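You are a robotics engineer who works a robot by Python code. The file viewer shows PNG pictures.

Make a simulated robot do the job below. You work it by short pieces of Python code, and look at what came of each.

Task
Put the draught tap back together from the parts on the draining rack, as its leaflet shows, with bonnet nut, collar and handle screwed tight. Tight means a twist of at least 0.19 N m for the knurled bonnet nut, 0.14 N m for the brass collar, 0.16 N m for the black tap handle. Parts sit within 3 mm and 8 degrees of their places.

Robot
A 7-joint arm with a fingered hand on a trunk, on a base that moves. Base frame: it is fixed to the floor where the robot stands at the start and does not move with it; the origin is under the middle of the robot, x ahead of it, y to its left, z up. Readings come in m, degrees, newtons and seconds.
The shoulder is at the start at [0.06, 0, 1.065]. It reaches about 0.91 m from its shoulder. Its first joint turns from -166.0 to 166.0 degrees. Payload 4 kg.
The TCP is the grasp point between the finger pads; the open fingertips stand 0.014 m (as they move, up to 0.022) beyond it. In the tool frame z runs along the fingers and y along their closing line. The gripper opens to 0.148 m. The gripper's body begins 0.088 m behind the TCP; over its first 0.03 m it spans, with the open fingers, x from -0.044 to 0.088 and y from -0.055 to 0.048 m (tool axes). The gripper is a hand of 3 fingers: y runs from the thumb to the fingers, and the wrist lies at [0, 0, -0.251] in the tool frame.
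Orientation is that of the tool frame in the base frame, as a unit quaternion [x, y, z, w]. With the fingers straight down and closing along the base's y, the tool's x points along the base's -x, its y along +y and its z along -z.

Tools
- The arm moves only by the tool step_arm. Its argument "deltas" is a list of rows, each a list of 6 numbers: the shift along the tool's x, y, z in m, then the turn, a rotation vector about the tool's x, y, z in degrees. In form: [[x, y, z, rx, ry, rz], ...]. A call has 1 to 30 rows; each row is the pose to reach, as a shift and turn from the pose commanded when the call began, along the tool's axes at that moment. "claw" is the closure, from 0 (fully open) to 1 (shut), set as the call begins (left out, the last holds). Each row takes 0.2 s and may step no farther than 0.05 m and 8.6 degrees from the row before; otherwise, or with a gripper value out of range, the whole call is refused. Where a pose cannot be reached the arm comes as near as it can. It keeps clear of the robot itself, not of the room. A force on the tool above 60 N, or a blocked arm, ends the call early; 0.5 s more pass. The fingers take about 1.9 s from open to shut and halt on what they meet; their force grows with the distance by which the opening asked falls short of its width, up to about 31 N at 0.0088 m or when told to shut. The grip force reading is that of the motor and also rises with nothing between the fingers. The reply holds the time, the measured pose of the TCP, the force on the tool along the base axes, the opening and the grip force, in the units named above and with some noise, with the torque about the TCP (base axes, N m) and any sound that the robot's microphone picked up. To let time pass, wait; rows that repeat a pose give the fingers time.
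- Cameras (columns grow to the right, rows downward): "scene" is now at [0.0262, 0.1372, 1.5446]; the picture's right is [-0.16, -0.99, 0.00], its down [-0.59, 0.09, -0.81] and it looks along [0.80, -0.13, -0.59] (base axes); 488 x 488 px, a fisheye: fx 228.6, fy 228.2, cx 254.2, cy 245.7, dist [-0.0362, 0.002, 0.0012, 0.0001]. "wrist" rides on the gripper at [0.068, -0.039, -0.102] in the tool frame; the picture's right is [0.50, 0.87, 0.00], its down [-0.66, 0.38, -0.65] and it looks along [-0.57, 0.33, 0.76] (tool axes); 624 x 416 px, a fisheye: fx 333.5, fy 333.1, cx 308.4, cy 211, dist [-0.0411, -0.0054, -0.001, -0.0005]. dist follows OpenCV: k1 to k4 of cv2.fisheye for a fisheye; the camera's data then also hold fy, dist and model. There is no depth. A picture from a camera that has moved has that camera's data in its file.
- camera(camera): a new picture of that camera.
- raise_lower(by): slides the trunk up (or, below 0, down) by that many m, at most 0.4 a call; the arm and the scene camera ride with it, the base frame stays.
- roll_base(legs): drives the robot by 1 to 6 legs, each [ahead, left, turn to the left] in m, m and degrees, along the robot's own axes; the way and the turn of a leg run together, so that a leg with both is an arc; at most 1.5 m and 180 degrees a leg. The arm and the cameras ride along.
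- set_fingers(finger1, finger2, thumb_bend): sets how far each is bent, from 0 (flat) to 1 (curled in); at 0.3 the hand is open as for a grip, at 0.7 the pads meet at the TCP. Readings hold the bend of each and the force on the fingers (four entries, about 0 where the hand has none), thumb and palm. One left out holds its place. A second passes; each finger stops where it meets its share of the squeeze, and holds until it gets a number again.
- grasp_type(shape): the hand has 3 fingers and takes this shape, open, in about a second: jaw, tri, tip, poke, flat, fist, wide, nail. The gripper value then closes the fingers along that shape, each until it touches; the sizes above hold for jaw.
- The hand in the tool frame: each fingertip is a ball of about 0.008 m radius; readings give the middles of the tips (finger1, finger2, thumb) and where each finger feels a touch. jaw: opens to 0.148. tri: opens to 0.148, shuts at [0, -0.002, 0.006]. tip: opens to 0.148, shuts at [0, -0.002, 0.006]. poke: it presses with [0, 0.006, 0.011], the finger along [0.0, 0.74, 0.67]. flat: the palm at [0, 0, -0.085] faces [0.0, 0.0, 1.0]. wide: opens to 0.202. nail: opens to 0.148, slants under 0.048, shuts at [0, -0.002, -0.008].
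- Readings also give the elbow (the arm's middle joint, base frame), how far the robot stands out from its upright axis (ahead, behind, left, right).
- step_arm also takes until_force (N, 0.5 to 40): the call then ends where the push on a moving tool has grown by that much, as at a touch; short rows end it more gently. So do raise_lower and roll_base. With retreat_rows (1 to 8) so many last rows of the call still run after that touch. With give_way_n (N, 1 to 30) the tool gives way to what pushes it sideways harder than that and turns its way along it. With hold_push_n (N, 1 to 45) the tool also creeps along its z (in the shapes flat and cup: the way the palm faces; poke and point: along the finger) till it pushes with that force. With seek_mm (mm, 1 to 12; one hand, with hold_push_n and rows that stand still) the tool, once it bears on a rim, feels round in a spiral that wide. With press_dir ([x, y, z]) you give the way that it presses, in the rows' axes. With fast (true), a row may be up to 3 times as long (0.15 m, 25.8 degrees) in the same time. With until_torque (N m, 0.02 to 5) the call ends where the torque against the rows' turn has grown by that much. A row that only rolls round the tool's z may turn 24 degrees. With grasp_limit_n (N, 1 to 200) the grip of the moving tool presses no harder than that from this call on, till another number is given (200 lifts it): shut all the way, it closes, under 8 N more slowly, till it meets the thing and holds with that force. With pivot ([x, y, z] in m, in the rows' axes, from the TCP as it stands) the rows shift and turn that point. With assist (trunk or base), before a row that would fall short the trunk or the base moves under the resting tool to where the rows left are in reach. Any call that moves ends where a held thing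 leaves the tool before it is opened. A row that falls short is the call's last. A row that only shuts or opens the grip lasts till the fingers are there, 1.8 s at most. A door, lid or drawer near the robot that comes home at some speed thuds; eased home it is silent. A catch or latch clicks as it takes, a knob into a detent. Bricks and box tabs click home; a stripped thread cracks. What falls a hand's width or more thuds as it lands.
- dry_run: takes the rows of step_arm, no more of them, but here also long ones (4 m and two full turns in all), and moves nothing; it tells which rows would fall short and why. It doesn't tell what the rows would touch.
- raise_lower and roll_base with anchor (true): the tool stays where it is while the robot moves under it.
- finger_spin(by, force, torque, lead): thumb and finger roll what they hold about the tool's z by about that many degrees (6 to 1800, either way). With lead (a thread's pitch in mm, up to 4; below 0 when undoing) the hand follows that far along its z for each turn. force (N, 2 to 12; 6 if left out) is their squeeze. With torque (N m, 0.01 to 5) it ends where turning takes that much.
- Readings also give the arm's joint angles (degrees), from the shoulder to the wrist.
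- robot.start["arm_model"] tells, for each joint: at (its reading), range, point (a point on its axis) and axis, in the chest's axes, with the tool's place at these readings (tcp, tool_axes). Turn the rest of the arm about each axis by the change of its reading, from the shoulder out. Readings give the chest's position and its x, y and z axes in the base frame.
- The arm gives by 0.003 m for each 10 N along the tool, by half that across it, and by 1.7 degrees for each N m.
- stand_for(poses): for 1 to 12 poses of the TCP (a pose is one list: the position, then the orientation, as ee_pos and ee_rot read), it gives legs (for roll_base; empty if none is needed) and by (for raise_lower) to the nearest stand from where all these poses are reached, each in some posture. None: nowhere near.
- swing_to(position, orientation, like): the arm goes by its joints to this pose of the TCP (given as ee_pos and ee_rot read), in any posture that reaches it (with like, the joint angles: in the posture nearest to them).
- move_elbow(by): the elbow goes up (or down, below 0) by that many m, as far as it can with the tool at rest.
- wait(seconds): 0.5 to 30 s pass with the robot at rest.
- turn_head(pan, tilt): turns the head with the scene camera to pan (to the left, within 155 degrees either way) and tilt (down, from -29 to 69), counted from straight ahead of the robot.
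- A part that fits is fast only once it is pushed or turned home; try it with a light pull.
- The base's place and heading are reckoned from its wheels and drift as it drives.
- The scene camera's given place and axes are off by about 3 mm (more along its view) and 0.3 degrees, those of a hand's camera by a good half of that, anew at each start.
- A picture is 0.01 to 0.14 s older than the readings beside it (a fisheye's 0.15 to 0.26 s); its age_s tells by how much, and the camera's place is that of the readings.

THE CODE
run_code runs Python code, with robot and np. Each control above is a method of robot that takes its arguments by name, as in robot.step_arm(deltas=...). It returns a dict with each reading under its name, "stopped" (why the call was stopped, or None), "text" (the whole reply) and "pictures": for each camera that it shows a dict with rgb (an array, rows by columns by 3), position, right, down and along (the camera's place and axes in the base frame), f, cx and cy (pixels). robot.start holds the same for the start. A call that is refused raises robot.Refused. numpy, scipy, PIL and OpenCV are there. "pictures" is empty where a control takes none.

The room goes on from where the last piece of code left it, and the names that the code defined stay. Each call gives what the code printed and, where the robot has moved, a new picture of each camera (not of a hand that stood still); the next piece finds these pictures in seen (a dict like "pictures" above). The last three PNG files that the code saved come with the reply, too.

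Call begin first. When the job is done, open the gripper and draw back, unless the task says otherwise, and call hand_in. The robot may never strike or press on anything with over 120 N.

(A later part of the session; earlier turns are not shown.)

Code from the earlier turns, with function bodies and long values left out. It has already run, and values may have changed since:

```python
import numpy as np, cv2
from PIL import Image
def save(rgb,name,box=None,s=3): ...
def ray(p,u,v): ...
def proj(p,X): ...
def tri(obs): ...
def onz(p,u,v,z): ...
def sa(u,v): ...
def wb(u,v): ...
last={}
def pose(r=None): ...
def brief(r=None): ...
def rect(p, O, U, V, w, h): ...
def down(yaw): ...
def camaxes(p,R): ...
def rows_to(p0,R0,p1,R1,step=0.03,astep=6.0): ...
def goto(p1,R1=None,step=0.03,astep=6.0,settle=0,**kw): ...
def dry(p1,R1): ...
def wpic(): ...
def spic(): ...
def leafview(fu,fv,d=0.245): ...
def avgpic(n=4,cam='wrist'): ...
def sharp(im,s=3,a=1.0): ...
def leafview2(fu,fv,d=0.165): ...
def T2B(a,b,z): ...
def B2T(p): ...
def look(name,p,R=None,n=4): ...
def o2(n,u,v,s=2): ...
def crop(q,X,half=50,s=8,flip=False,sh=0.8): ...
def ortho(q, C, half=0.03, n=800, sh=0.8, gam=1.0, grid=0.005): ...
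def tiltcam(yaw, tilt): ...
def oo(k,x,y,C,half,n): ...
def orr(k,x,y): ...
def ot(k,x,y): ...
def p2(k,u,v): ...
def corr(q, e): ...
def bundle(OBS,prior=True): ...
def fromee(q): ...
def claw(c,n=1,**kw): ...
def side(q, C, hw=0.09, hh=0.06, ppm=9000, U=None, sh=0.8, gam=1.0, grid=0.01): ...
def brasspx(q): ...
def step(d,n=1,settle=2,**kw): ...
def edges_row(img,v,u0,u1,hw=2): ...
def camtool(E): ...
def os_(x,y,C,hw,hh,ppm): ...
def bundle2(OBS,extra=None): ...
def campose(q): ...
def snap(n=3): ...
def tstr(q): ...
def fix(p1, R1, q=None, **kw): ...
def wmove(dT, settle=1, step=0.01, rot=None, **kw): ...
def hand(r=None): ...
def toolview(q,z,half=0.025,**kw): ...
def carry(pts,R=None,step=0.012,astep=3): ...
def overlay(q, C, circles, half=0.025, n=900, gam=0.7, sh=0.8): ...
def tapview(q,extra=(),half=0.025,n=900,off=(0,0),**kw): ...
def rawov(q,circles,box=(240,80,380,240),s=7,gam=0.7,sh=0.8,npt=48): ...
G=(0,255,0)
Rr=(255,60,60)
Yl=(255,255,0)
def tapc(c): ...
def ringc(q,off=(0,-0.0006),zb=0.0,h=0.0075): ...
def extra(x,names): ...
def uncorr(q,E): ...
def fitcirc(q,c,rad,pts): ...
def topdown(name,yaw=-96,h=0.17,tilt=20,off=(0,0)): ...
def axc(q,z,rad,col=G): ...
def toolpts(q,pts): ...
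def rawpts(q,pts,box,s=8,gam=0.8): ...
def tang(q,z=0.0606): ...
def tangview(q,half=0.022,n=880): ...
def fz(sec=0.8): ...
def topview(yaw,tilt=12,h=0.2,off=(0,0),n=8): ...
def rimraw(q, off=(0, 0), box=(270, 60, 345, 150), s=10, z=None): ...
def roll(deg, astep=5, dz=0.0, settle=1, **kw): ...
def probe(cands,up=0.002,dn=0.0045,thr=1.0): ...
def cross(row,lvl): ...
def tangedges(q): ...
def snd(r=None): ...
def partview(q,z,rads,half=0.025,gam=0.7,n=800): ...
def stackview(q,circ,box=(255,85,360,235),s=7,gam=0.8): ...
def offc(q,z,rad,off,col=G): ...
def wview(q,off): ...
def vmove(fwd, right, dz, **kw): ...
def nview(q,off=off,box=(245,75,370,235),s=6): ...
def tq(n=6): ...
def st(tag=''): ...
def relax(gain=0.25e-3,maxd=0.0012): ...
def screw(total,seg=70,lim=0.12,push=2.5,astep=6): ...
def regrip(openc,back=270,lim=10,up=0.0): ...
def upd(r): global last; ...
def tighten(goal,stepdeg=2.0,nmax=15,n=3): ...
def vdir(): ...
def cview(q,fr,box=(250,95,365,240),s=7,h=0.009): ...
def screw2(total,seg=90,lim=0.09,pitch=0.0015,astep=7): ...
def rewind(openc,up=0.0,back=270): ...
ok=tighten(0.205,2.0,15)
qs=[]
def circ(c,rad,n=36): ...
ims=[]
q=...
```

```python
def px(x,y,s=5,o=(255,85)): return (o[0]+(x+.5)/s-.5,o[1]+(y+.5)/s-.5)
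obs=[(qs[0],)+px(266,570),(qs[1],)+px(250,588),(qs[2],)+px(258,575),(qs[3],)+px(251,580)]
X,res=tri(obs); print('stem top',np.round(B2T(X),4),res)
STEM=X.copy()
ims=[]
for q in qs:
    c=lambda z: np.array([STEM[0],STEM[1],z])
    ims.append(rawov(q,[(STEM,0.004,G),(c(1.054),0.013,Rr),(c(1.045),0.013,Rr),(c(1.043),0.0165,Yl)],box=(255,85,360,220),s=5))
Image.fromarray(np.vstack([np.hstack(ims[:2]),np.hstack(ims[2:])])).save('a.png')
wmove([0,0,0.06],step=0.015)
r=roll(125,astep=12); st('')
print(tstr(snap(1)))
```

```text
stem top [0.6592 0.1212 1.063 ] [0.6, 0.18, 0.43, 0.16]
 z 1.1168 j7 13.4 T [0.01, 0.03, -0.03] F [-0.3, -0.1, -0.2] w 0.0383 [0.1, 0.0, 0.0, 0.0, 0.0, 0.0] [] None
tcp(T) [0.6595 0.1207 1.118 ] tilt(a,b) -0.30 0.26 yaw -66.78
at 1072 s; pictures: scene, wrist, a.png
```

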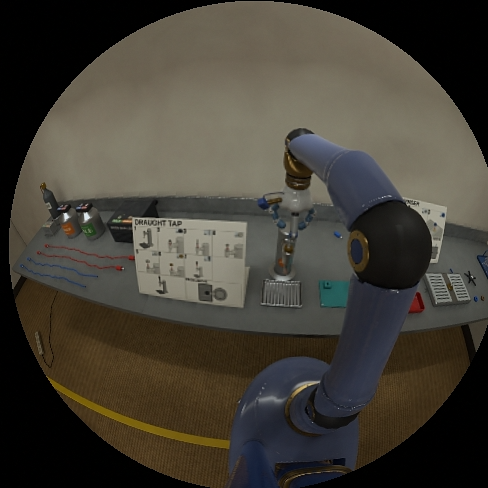

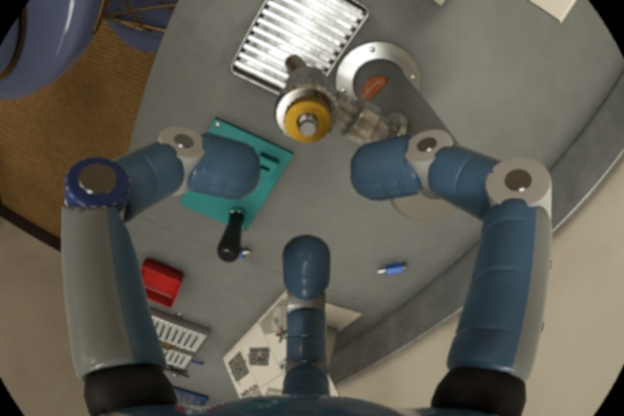

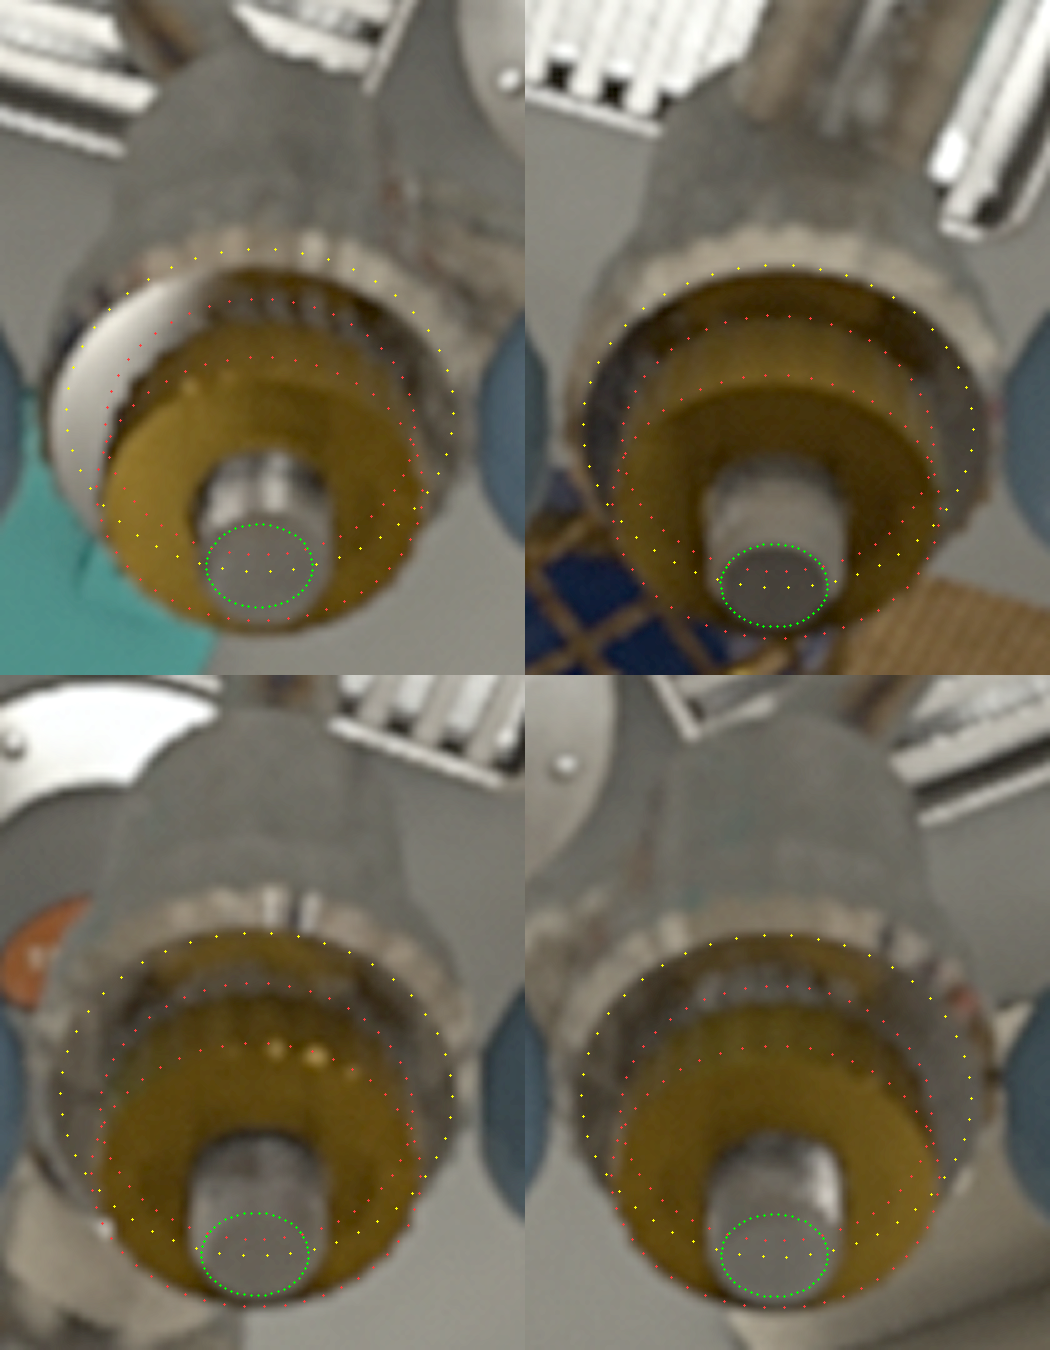

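```python
ok=carry([T2B(0.66,-0.05,1.118),T2B(0.689,-0.160,1.05)],down(-30),step=0.025,astep=5); print(ok)
upd(robot.grasp_type(shape='tip')); claw(0.55,n=3)
r=goto(T2B(0.689,-0.160,0.965),down(-30),step=0.02,settle=1); st('over')
hq=[]
q=snap(3); print(tstr(q)); hq.append(q)
print(last['fingertips'])
Image.fromarray(cv2.resize(q['rgb'][40:260,200:420],None,fx=4,fy=4,interpolation=cv2.INTER_CUBIC)).save('a.png')
```

```text
True
over z 0.9645 j7 -61.0 T [-0.04, 0.03, 0.03] F [-0.9, -0.4, -0.5] w 0.0667 [0.0, 0.1, 0.1, 0.0, 0.0, 0.0] [] None
tcp(T) [ 0.6895 -0.1584  0.9651] tilt(a,b) 0.08 -0.16 yaw -29.72
[[0.0352, 0.0199, 0.0062], [-0.0364, 0.0198, 0.0063], [0.0003, -0.0416, 0.006]]
at 1081 s; pictures: scene, wrist, a.png
```

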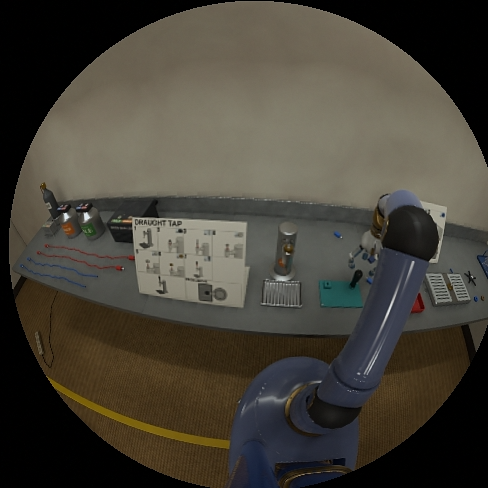

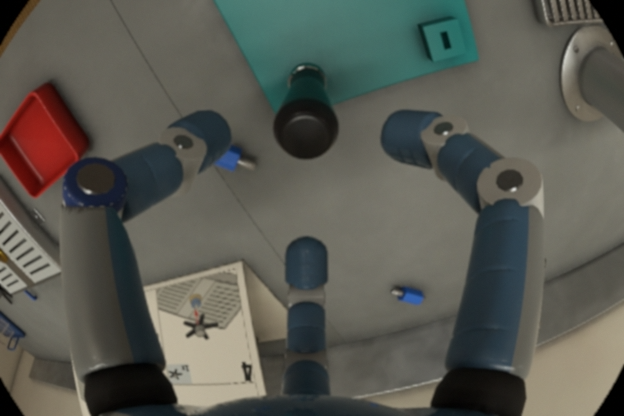

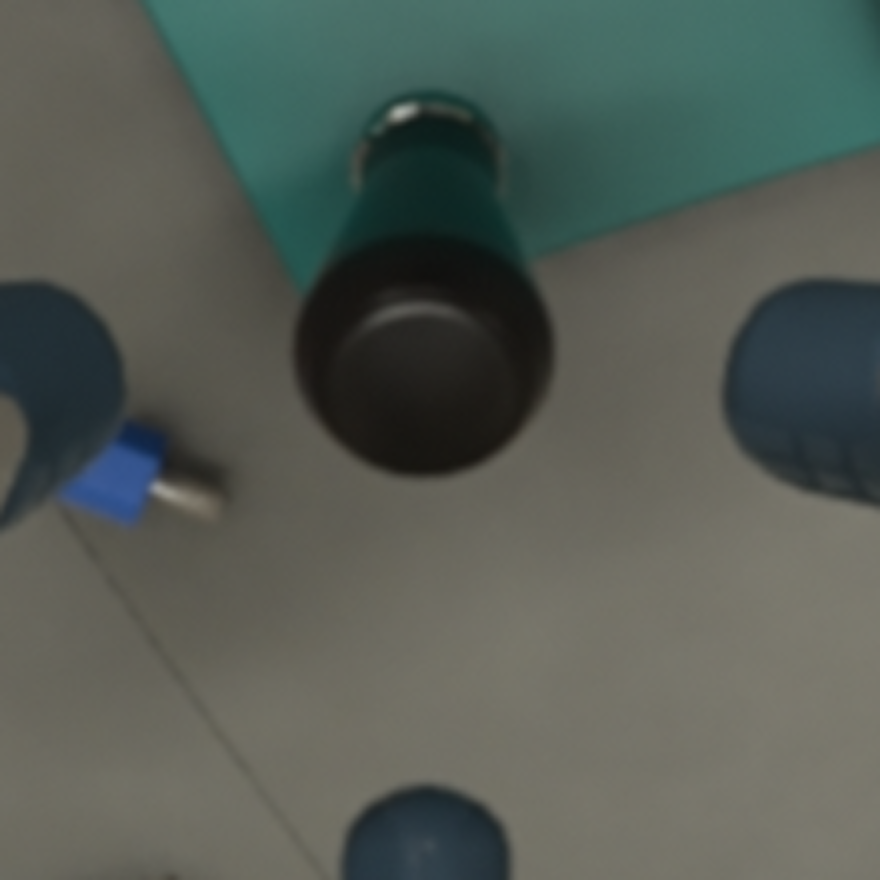

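```python
for a in (90,90):
    r=roll(a,astep=12); q=snap(3); print(tstr(q)); hq.append(q)
HX=T2B(0.689,-0.160,0)
def hprof(c0,z0=0.8286):
    c=lambda z: np.array([c0[0],c0[1],z0+z])
    return [(c(0),0.0135,Rr),(c(0.012),0.0135,Rr),(c(0.0285),0.01125,Yl),(c(0.084),0.017,G),(c(0.092),0.012,G)]
ims=[rawov(q,hprof(HX),box=(260,50,355,175),s=5,gam=0.55) for q in hq]
Image.fromarray(np.hstack(ims)).save('a.png')
r=roll(-90,astep=12)
f,r_=vdir(); print(f,r_)
```

```text
tcp(T) [ 0.6879 -0.1597  0.9651] tilt(a,b) 0.11 0.06 yaw -119.77
tcp(T) [ 0.6885 -0.1597  0.9648] tilt(a,b) 0.08 0.12 yaw 150.20
[-0.4026 -0.9154] [ 0.9153 -0.4026]
at 1088 s; pictures: scene, wrist, a.png
```

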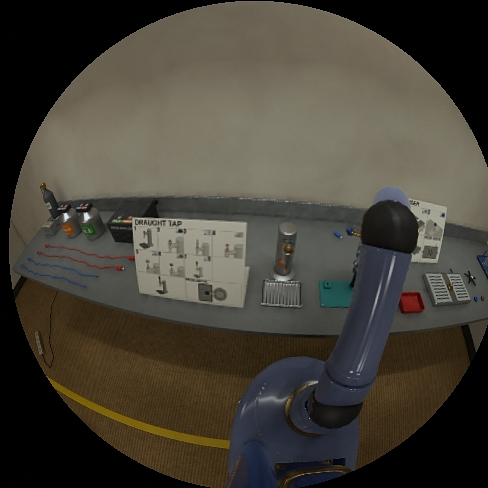

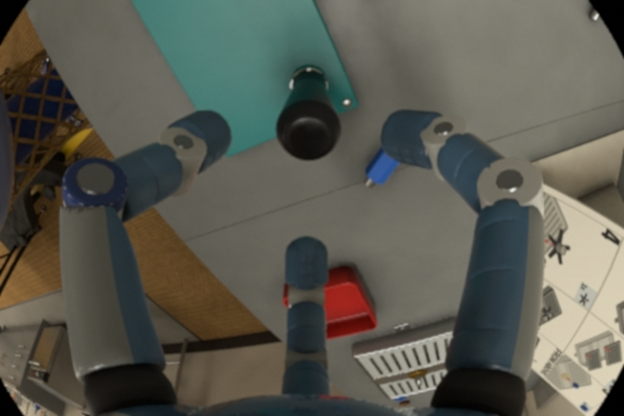

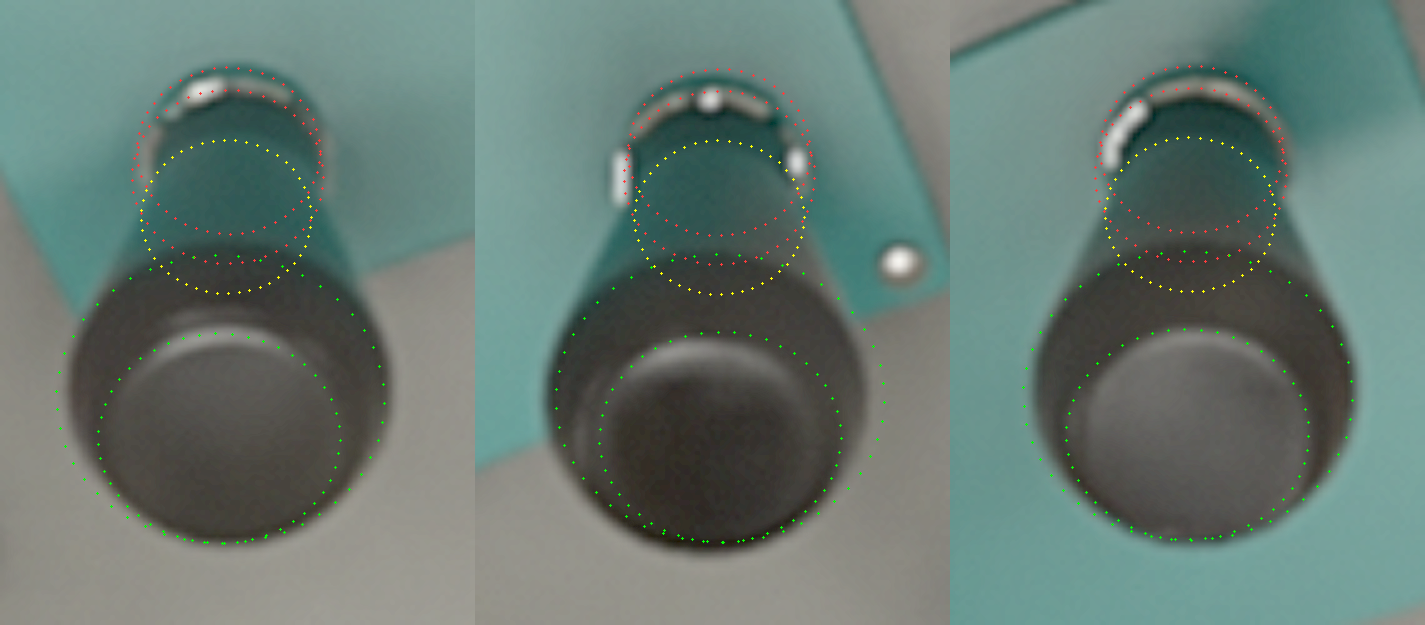

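```python
r=goto(T2B(0.6892,-0.1595,0.965),down(-6),step=0.02,astep=8,settle=1); st('')
r=goto(T2B(0.6892,-0.1595,0.863),down(-6),step=0.006,settle=1,until_force=3); st('down')
claw(0.70,n=3); st('')
q=snap(3); print(tstr(q)); print(last['fingertips'])
def hview(q,c0=None,z0=0.8286,box=(225,110,390,380),s=4,gam=0.55):
    if c0 is None:
        cs=[(axc(q,z0+z,0)[0],r_,col) for z,r_,col in HP]
    else:
        cs=[(np.array([c0[0],c0[1],z0+z]),r_,col) for z,r_,col in HP]
    return rawov(q,cs,box=box,s=s,gam=gam)
HP=[(0,0.0135,Rr),(0.012,0.0135,Rr),(0.0285,0.01125,Yl),(0.084,0.017,G),(0.092,0.011,G)]
Image.fromarray(hview(q)).save('a.png')
```

```text
z 0.9643 j7 -82.5 T [-0.03, 0.01, -0.01] F [-0.1, -0.8, 0.1] w 0.0667 [0.1, 0.0, 0.1, 0.0, 0.0, 0.0] [] None
down z 0.8646 j7 -82.4 T [-0.03, 0.01, 0.01] F [-0.2, 0.5, -0.4] w 0.0667 [0.1, 0.1, 0.1, 0.1, 0.1, 0.0] [] None
 z 0.8647 j7 -82.4 T [0.06, -0.02, 0.01] F [-0.1, -0.3, 0.3] w 0.0446 [0.0, 0.1, 0.0, 0.0, 0.0, 0.1] [] None
tcp(T) [ 0.6885 -0.1579  0.8644] tilt(a,b) 0.06 -0.08 yaw -6.09
[[0.0249, 0.0155, 0.0061], [-0.026, 0.0152, 0.0065], [0.0003, -0.0304, 0.0062]]
at 1098 s; pictures: scene, wrist, a.png
```

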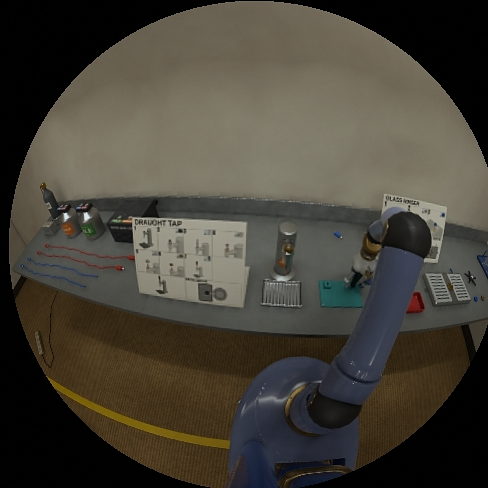

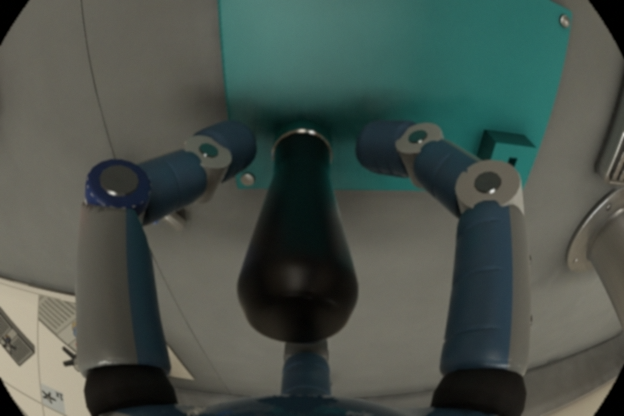

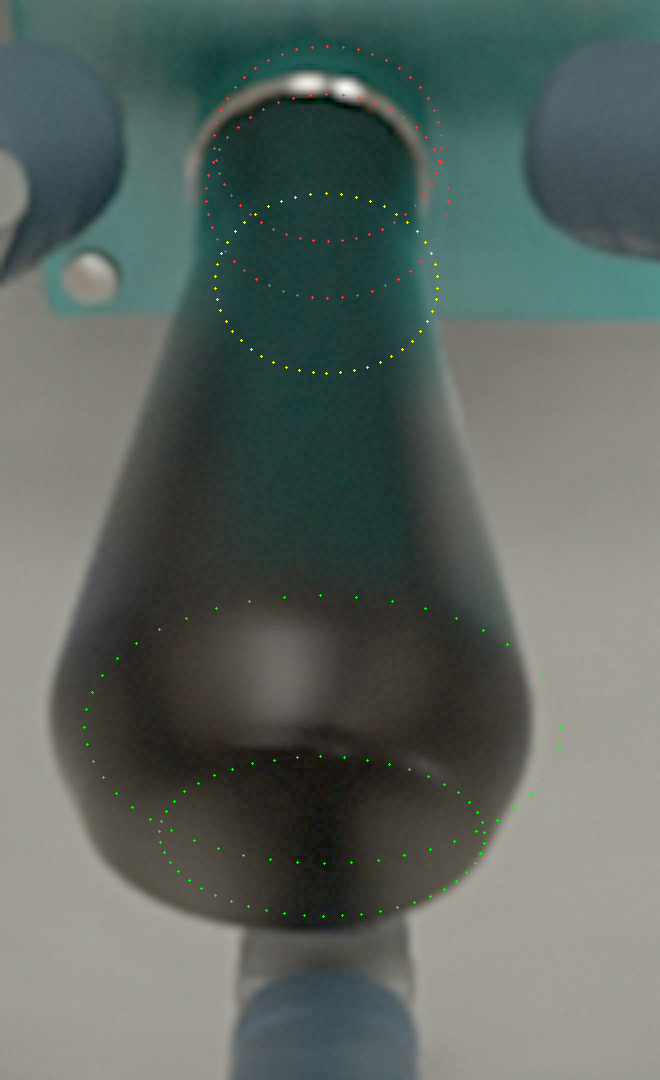

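```python
vmove(0,-2.2,0,step=0.002)
q1=snap(3); print(tstr(q1))
r=roll(90,astep=8,until_torque=0.08); st('')
q2=snap(3); print(tstr(q2))
Image.fromarray(np.hstack([hview(q1),hview(q2)])).save('a.png')
```

```text
tcp(T) [ 0.6887 -0.161   0.8634] tilt(a,b) 0.03 -0.01 yaw -6.05
 z 0.8632 j7 -6.4 T [-0.01, -0.03, -0.01] F [-0.6, 1.1, 0.0] w 0.0446 [0.1, 0.0, 0.0, 0.0, 0.1, 0.0] [] None
tcp(T) [ 0.6886 -0.1617  0.8619] tilt(a,b) -0.07 -0.06 yaw -95.94
at 1102 s; pictures: scene, wrist, a.png
```

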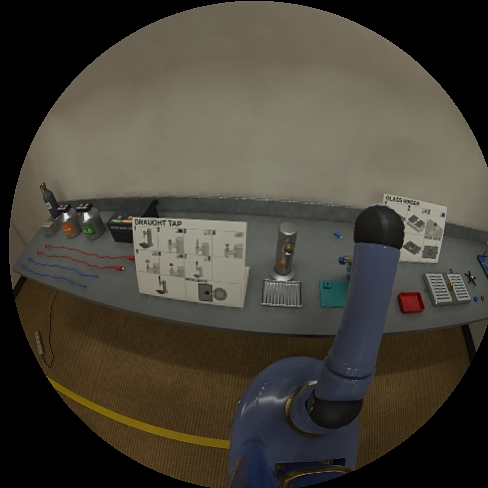

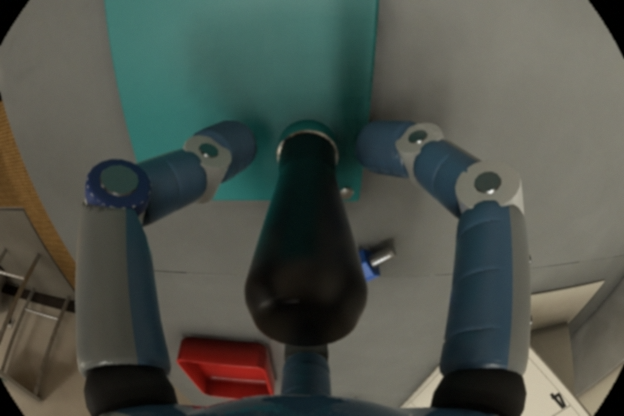

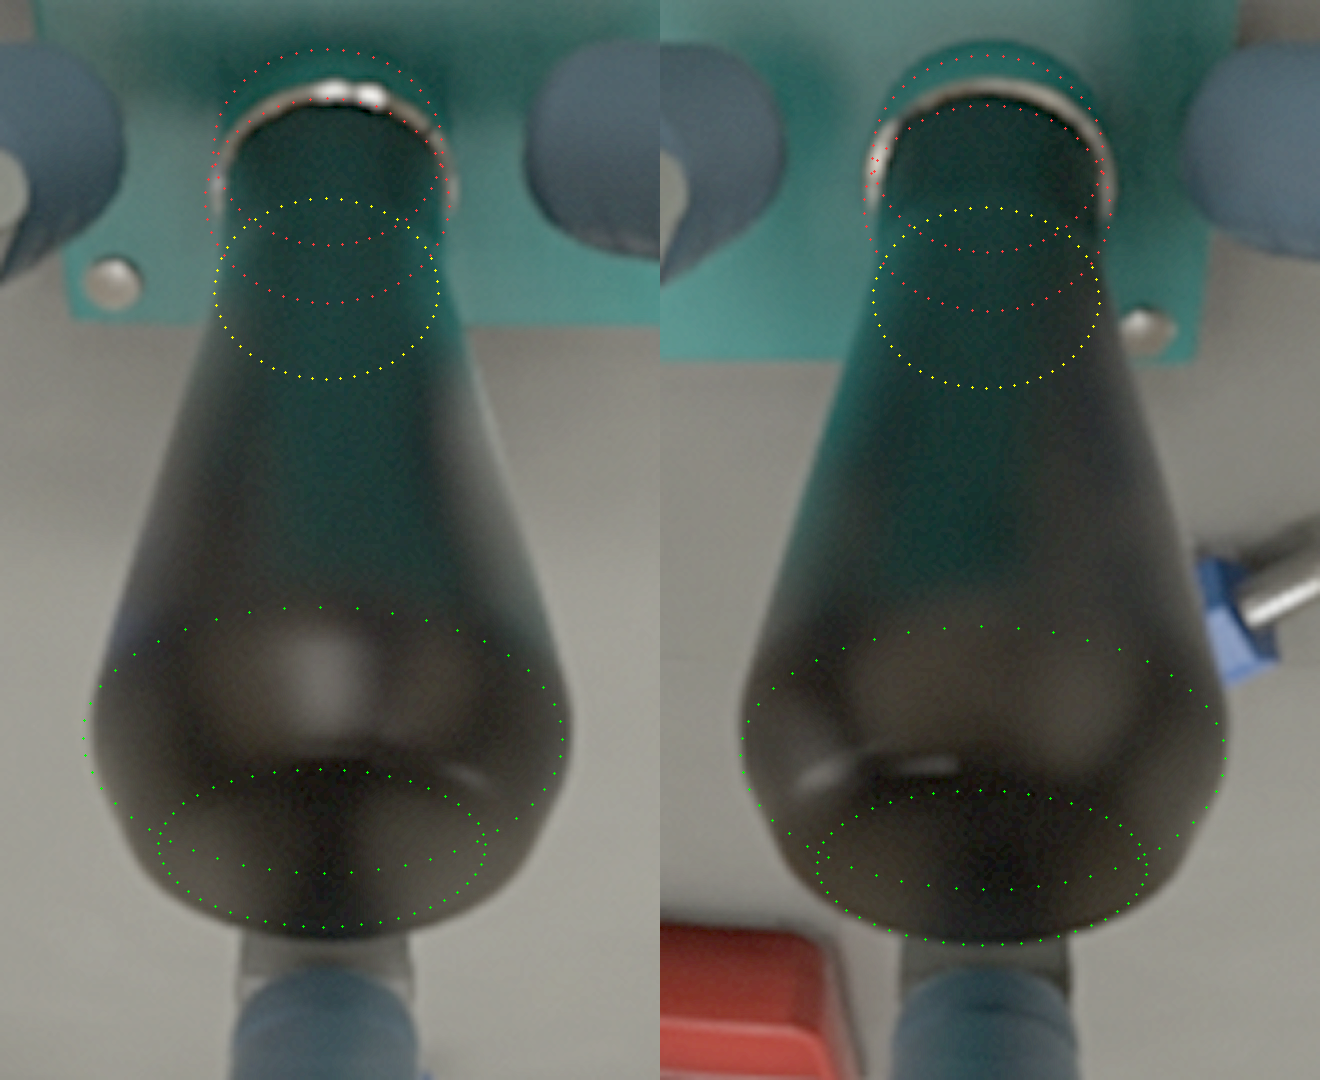

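```python
vmove(-1.2,0,0,step=0.002)
claw(0.80,n=3); st('')
q2=snap(3); print(tstr(q2)); print(last['fingertips'])
Image.fromarray(np.hstack([hview(q1),hview(q2)])).save('a.png')
```

```text
z 0.8638 j7 -6.5 T [0.03, 0.01, -0.02] F [-0.3, 0.2, 1.1] w 0.0303 [0.1, 0.0, 0.0, 0.0, 0.0, 0.0] [] None
tcp(T) [ 0.687  -0.1594  0.8644] tilt(a,b) -0.06 -0.07 yaw -95.90
[[0.02, 0.0113, 0.0062], [-0.0198, 0.0115, 0.0058], [0.0001, -0.0225, 0.0057]]
at 1105 s; pictures: scene, wrist, a.png
```

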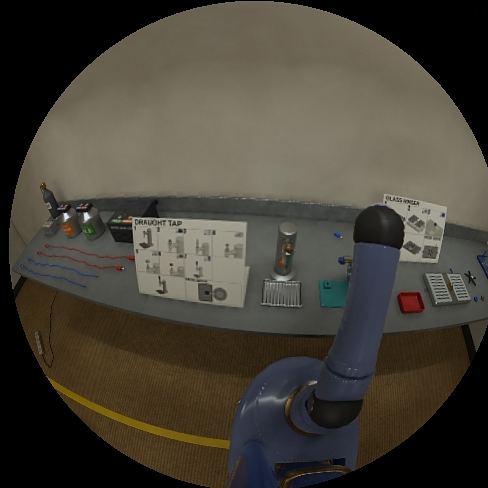

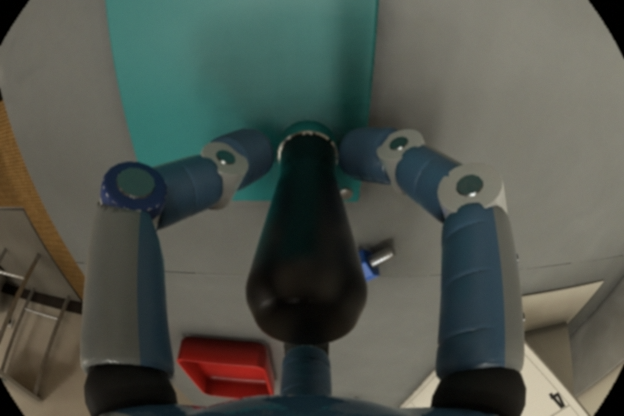

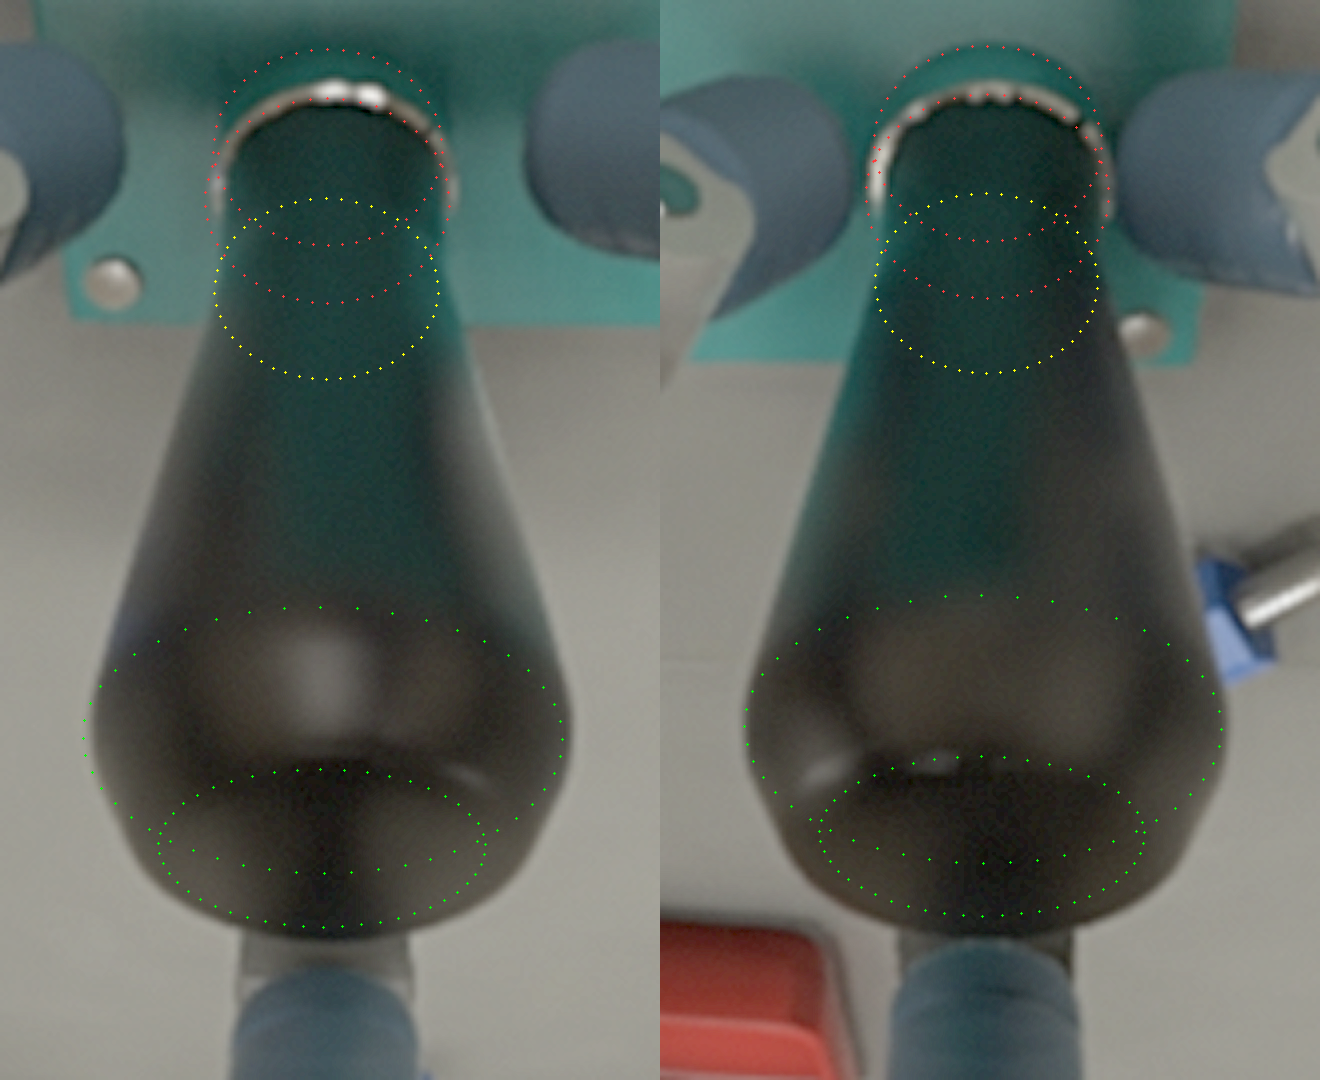

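```python
qstand=q2
claw(1.0,n=5,grasp_limit_n=5); upd(robot.wait(seconds=1.0)); st('soft')
claw(1.0,n=3,grasp_limit_n=14); upd(robot.wait(seconds=0.7)); st('firm')
qa=snap(3); print(tstr(qa)); print(last['fingertips'], fz())
r=wmove([0,0,0.03],step=0.004,until_force=6); st('lift'); print(fz())
qb=snap(3); print(tstr(qb)); print(last['fingertips'])
HOFF=qa['tcp'][0][2]-0.8286; print(HOFF)
Image.fromarray(np.hstack([hview(qa),hview(qb,z0=qb['tcp'][0][2]-HOFF)])).save('a.png')
```

```text
soft z 0.8636 j7 -6.5 T [0.0, 0.0, 0.03] F [-0.3, 0.1, -0.4] w 0.0201 [2.7, 3.1, 0.1, 0.0, 2.7, 0.0] [] None
firm z 0.8635 j7 -6.5 T [0.01, 0.01, 0.02] F [-0.3, -0.2, -0.4] w 0.0201 [8.0, 8.2, 0.1, 0.1, 8.3, 0.0] [] None
tcp(T) [ 0.6871 -0.1595  0.8641] tilt(a,b) -0.06 -0.07 yaw -95.90
[[0.0163, 0.0084, 0.0054], [-0.0138, 0.0087, 0.0062], [-0.0001, -0.0168, 0.0051]] [ 0.26  0.24 -0.27]
lift z 0.8943 j7 -5.3 T [-0.01, 0.02, -0.03] F [0.3, 0.7, -1.3] w 0.0207 [12.3, 11.9, 0.0, 0.0, 12.1, 0.0] [] None
[ 0.14  0.02 -0.77]
tcp(T) [ 0.6879 -0.1595  0.8954] tilt(a,b) 0.00 -0.07 yaw -95.89
[[0.0154, 0.0089, 0.0058], [-0.0138, 0.0087, 0.0062], [-0.0003, -0.0164, 0.0043]]
0.03549188716962437
at 1114 s; pictures: scene, wrist, a.png
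```

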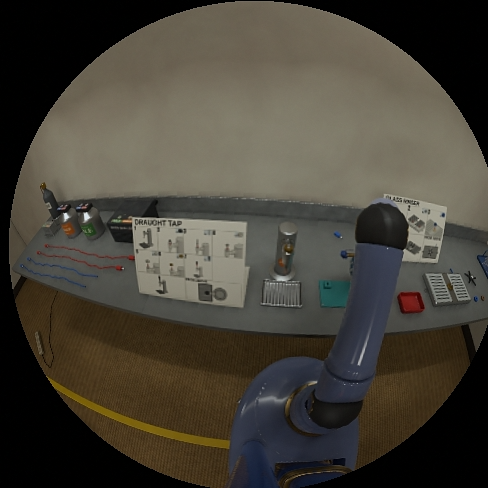

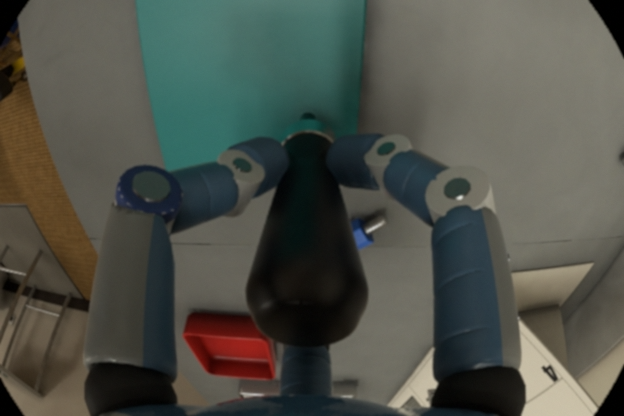

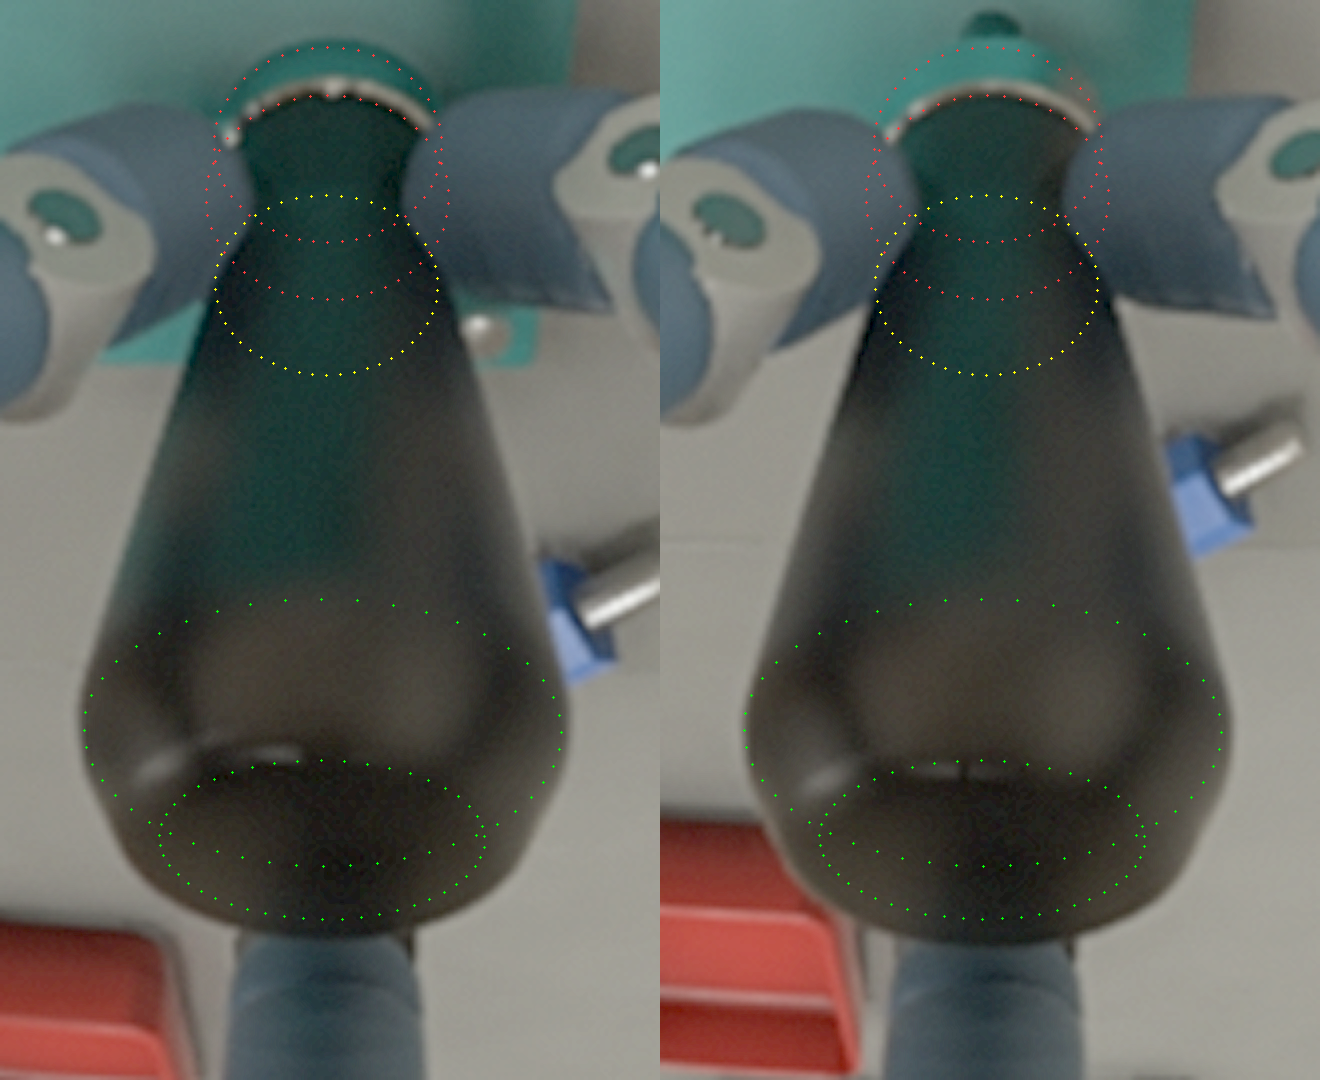

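```python
ok=carry([T2B(0.688,-0.160,1.0)],down(-96),step=0.012,astep=3); st('up')
ok=ok and carry([T2B(0.67,-0.10,1.135)],down(-20),step=0.012,astep=4); st('up2')
ok=ok and carry([T2B(0.659,0.121,1.135)],down(55),step=0.012,astep=4); st('over')
q=snap(3); print(tstr(q),ok)
def hsview(q,off=None,box=(235,80,380,360),s=4,gam=0.6):
    z0=q['tcp'][0][2]-(HOFF if off is None else off)
    c=lambda z: np.array([STEM[0],STEM[1],z])
    cs=[(axc(q,z0+z,0)[0],r_,col) for z,r_,col in HP]+[(axc(q,1.0555,0)[0],0.013,(0,255,255)),(axc(q,1.0635,0)[0],0.004,(0,255,255))]
    return rawov(q,cs,box=box,s=s,gam=gam)
Image.fromarray(hsview(q,box=(235,60,380,360))).save('a.png')
```

```text
up z 0.9988 j7 -1.9 T [0.0, 0.03, -0.02] F [-0.2, 0.3, -0.6] w 0.0207 [12.3, 12.0, 0.1, 0.0, 12.1, 0.0] [] None
up2 z 1.1371 j7 -64.0 T [-0.01, 0.0, 0.0] F [0.5, 0.0, -0.7] w 0.0206 [12.7, 11.8, 0.0, 0.0, 12.0, 0.0] [] None
over z 1.1324 j7 -106.8 T [-0.02, 0.03, -0.02] F [0.0, 1.0, -0.3] w 0.0196 [13.0, 11.6, 0.0, 0.1, 11.6, 0.0] [] None
tcp(T) [0.6595 0.1206 1.1325] tilt(a,b) -0.36 0.13 yaw 54.35 True
at 1125 s; pictures: scene, wrist, a.png
```

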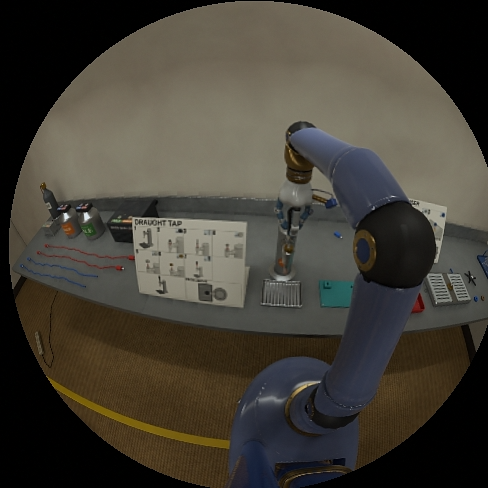

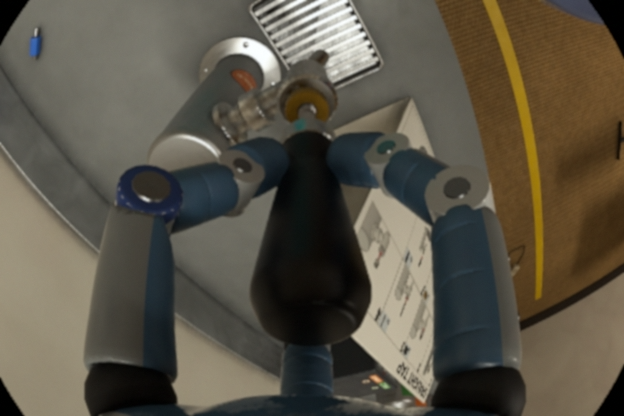

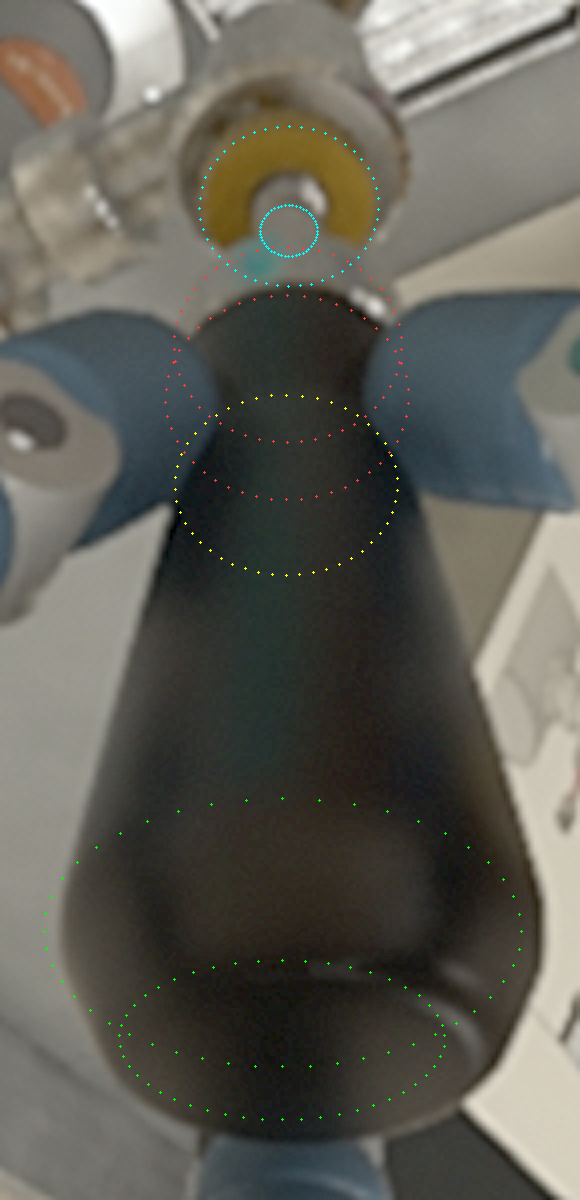

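```python
r=goto(T2B(0.6592,0.1212,1.110),down(55),step=0.004,settle=1,until_force=3); st('')
q1=snap(3); print(tstr(q1))
r=roll(90,astep=5); st('')
q2=snap(3); print(tstr(q2))
def hsview(q,off=None,box=(235,80,380,360),s=4,gam=0.6):
    z0=q['tcp'][0][2]-(HOFF if off is None else off)
    C=(0,255,255)
    cs=[(axc(q,z0+z,0)[0],r_,col) for z,r_,col in HP]+[(axc(q,1.0555,0)[0],0.013,C),(axc(q,1.043,0)[0],0.0175,C)]
    return rawov(q,cs,box=box,s=s,gam=gam)
Image.fromarray(np.hstack([hsview(q,box=(235,70,380,360)) for q in (q1,q2)])).save('a.png')
Image.fromarray(np.hstack([hsview(q,box=(270,75,345,160),s=9) for q in (q1,q2)])).save('b.png')
```

```text
z 1.1107 j7 -107.8 T [0.03, 0.01, -0.02] F [-0.3, 0.5, -0.4] w 0.0201 [12.3, 12.3, 0.0, 0.0, 11.5, 0.0] [] None
tcp(T) [0.6594 0.1201 1.1118] tilt(a,b) 0.10 0.22 yaw 55.05
 z 1.1117 j7 -20.1 T [-0.02, 0.0, 0.01] F [-0.7, -0.2, -0.7] w 0.021 [13.2, 12.2, 0.0, 0.0, 11.9, 0.1] [] None
tcp(T) [0.659  0.1221 1.1118] tilt(a,b) 0.29 0.02 yaw -34.75
at 1132 s; pictures: scene, wrist, a.png, b.png
```

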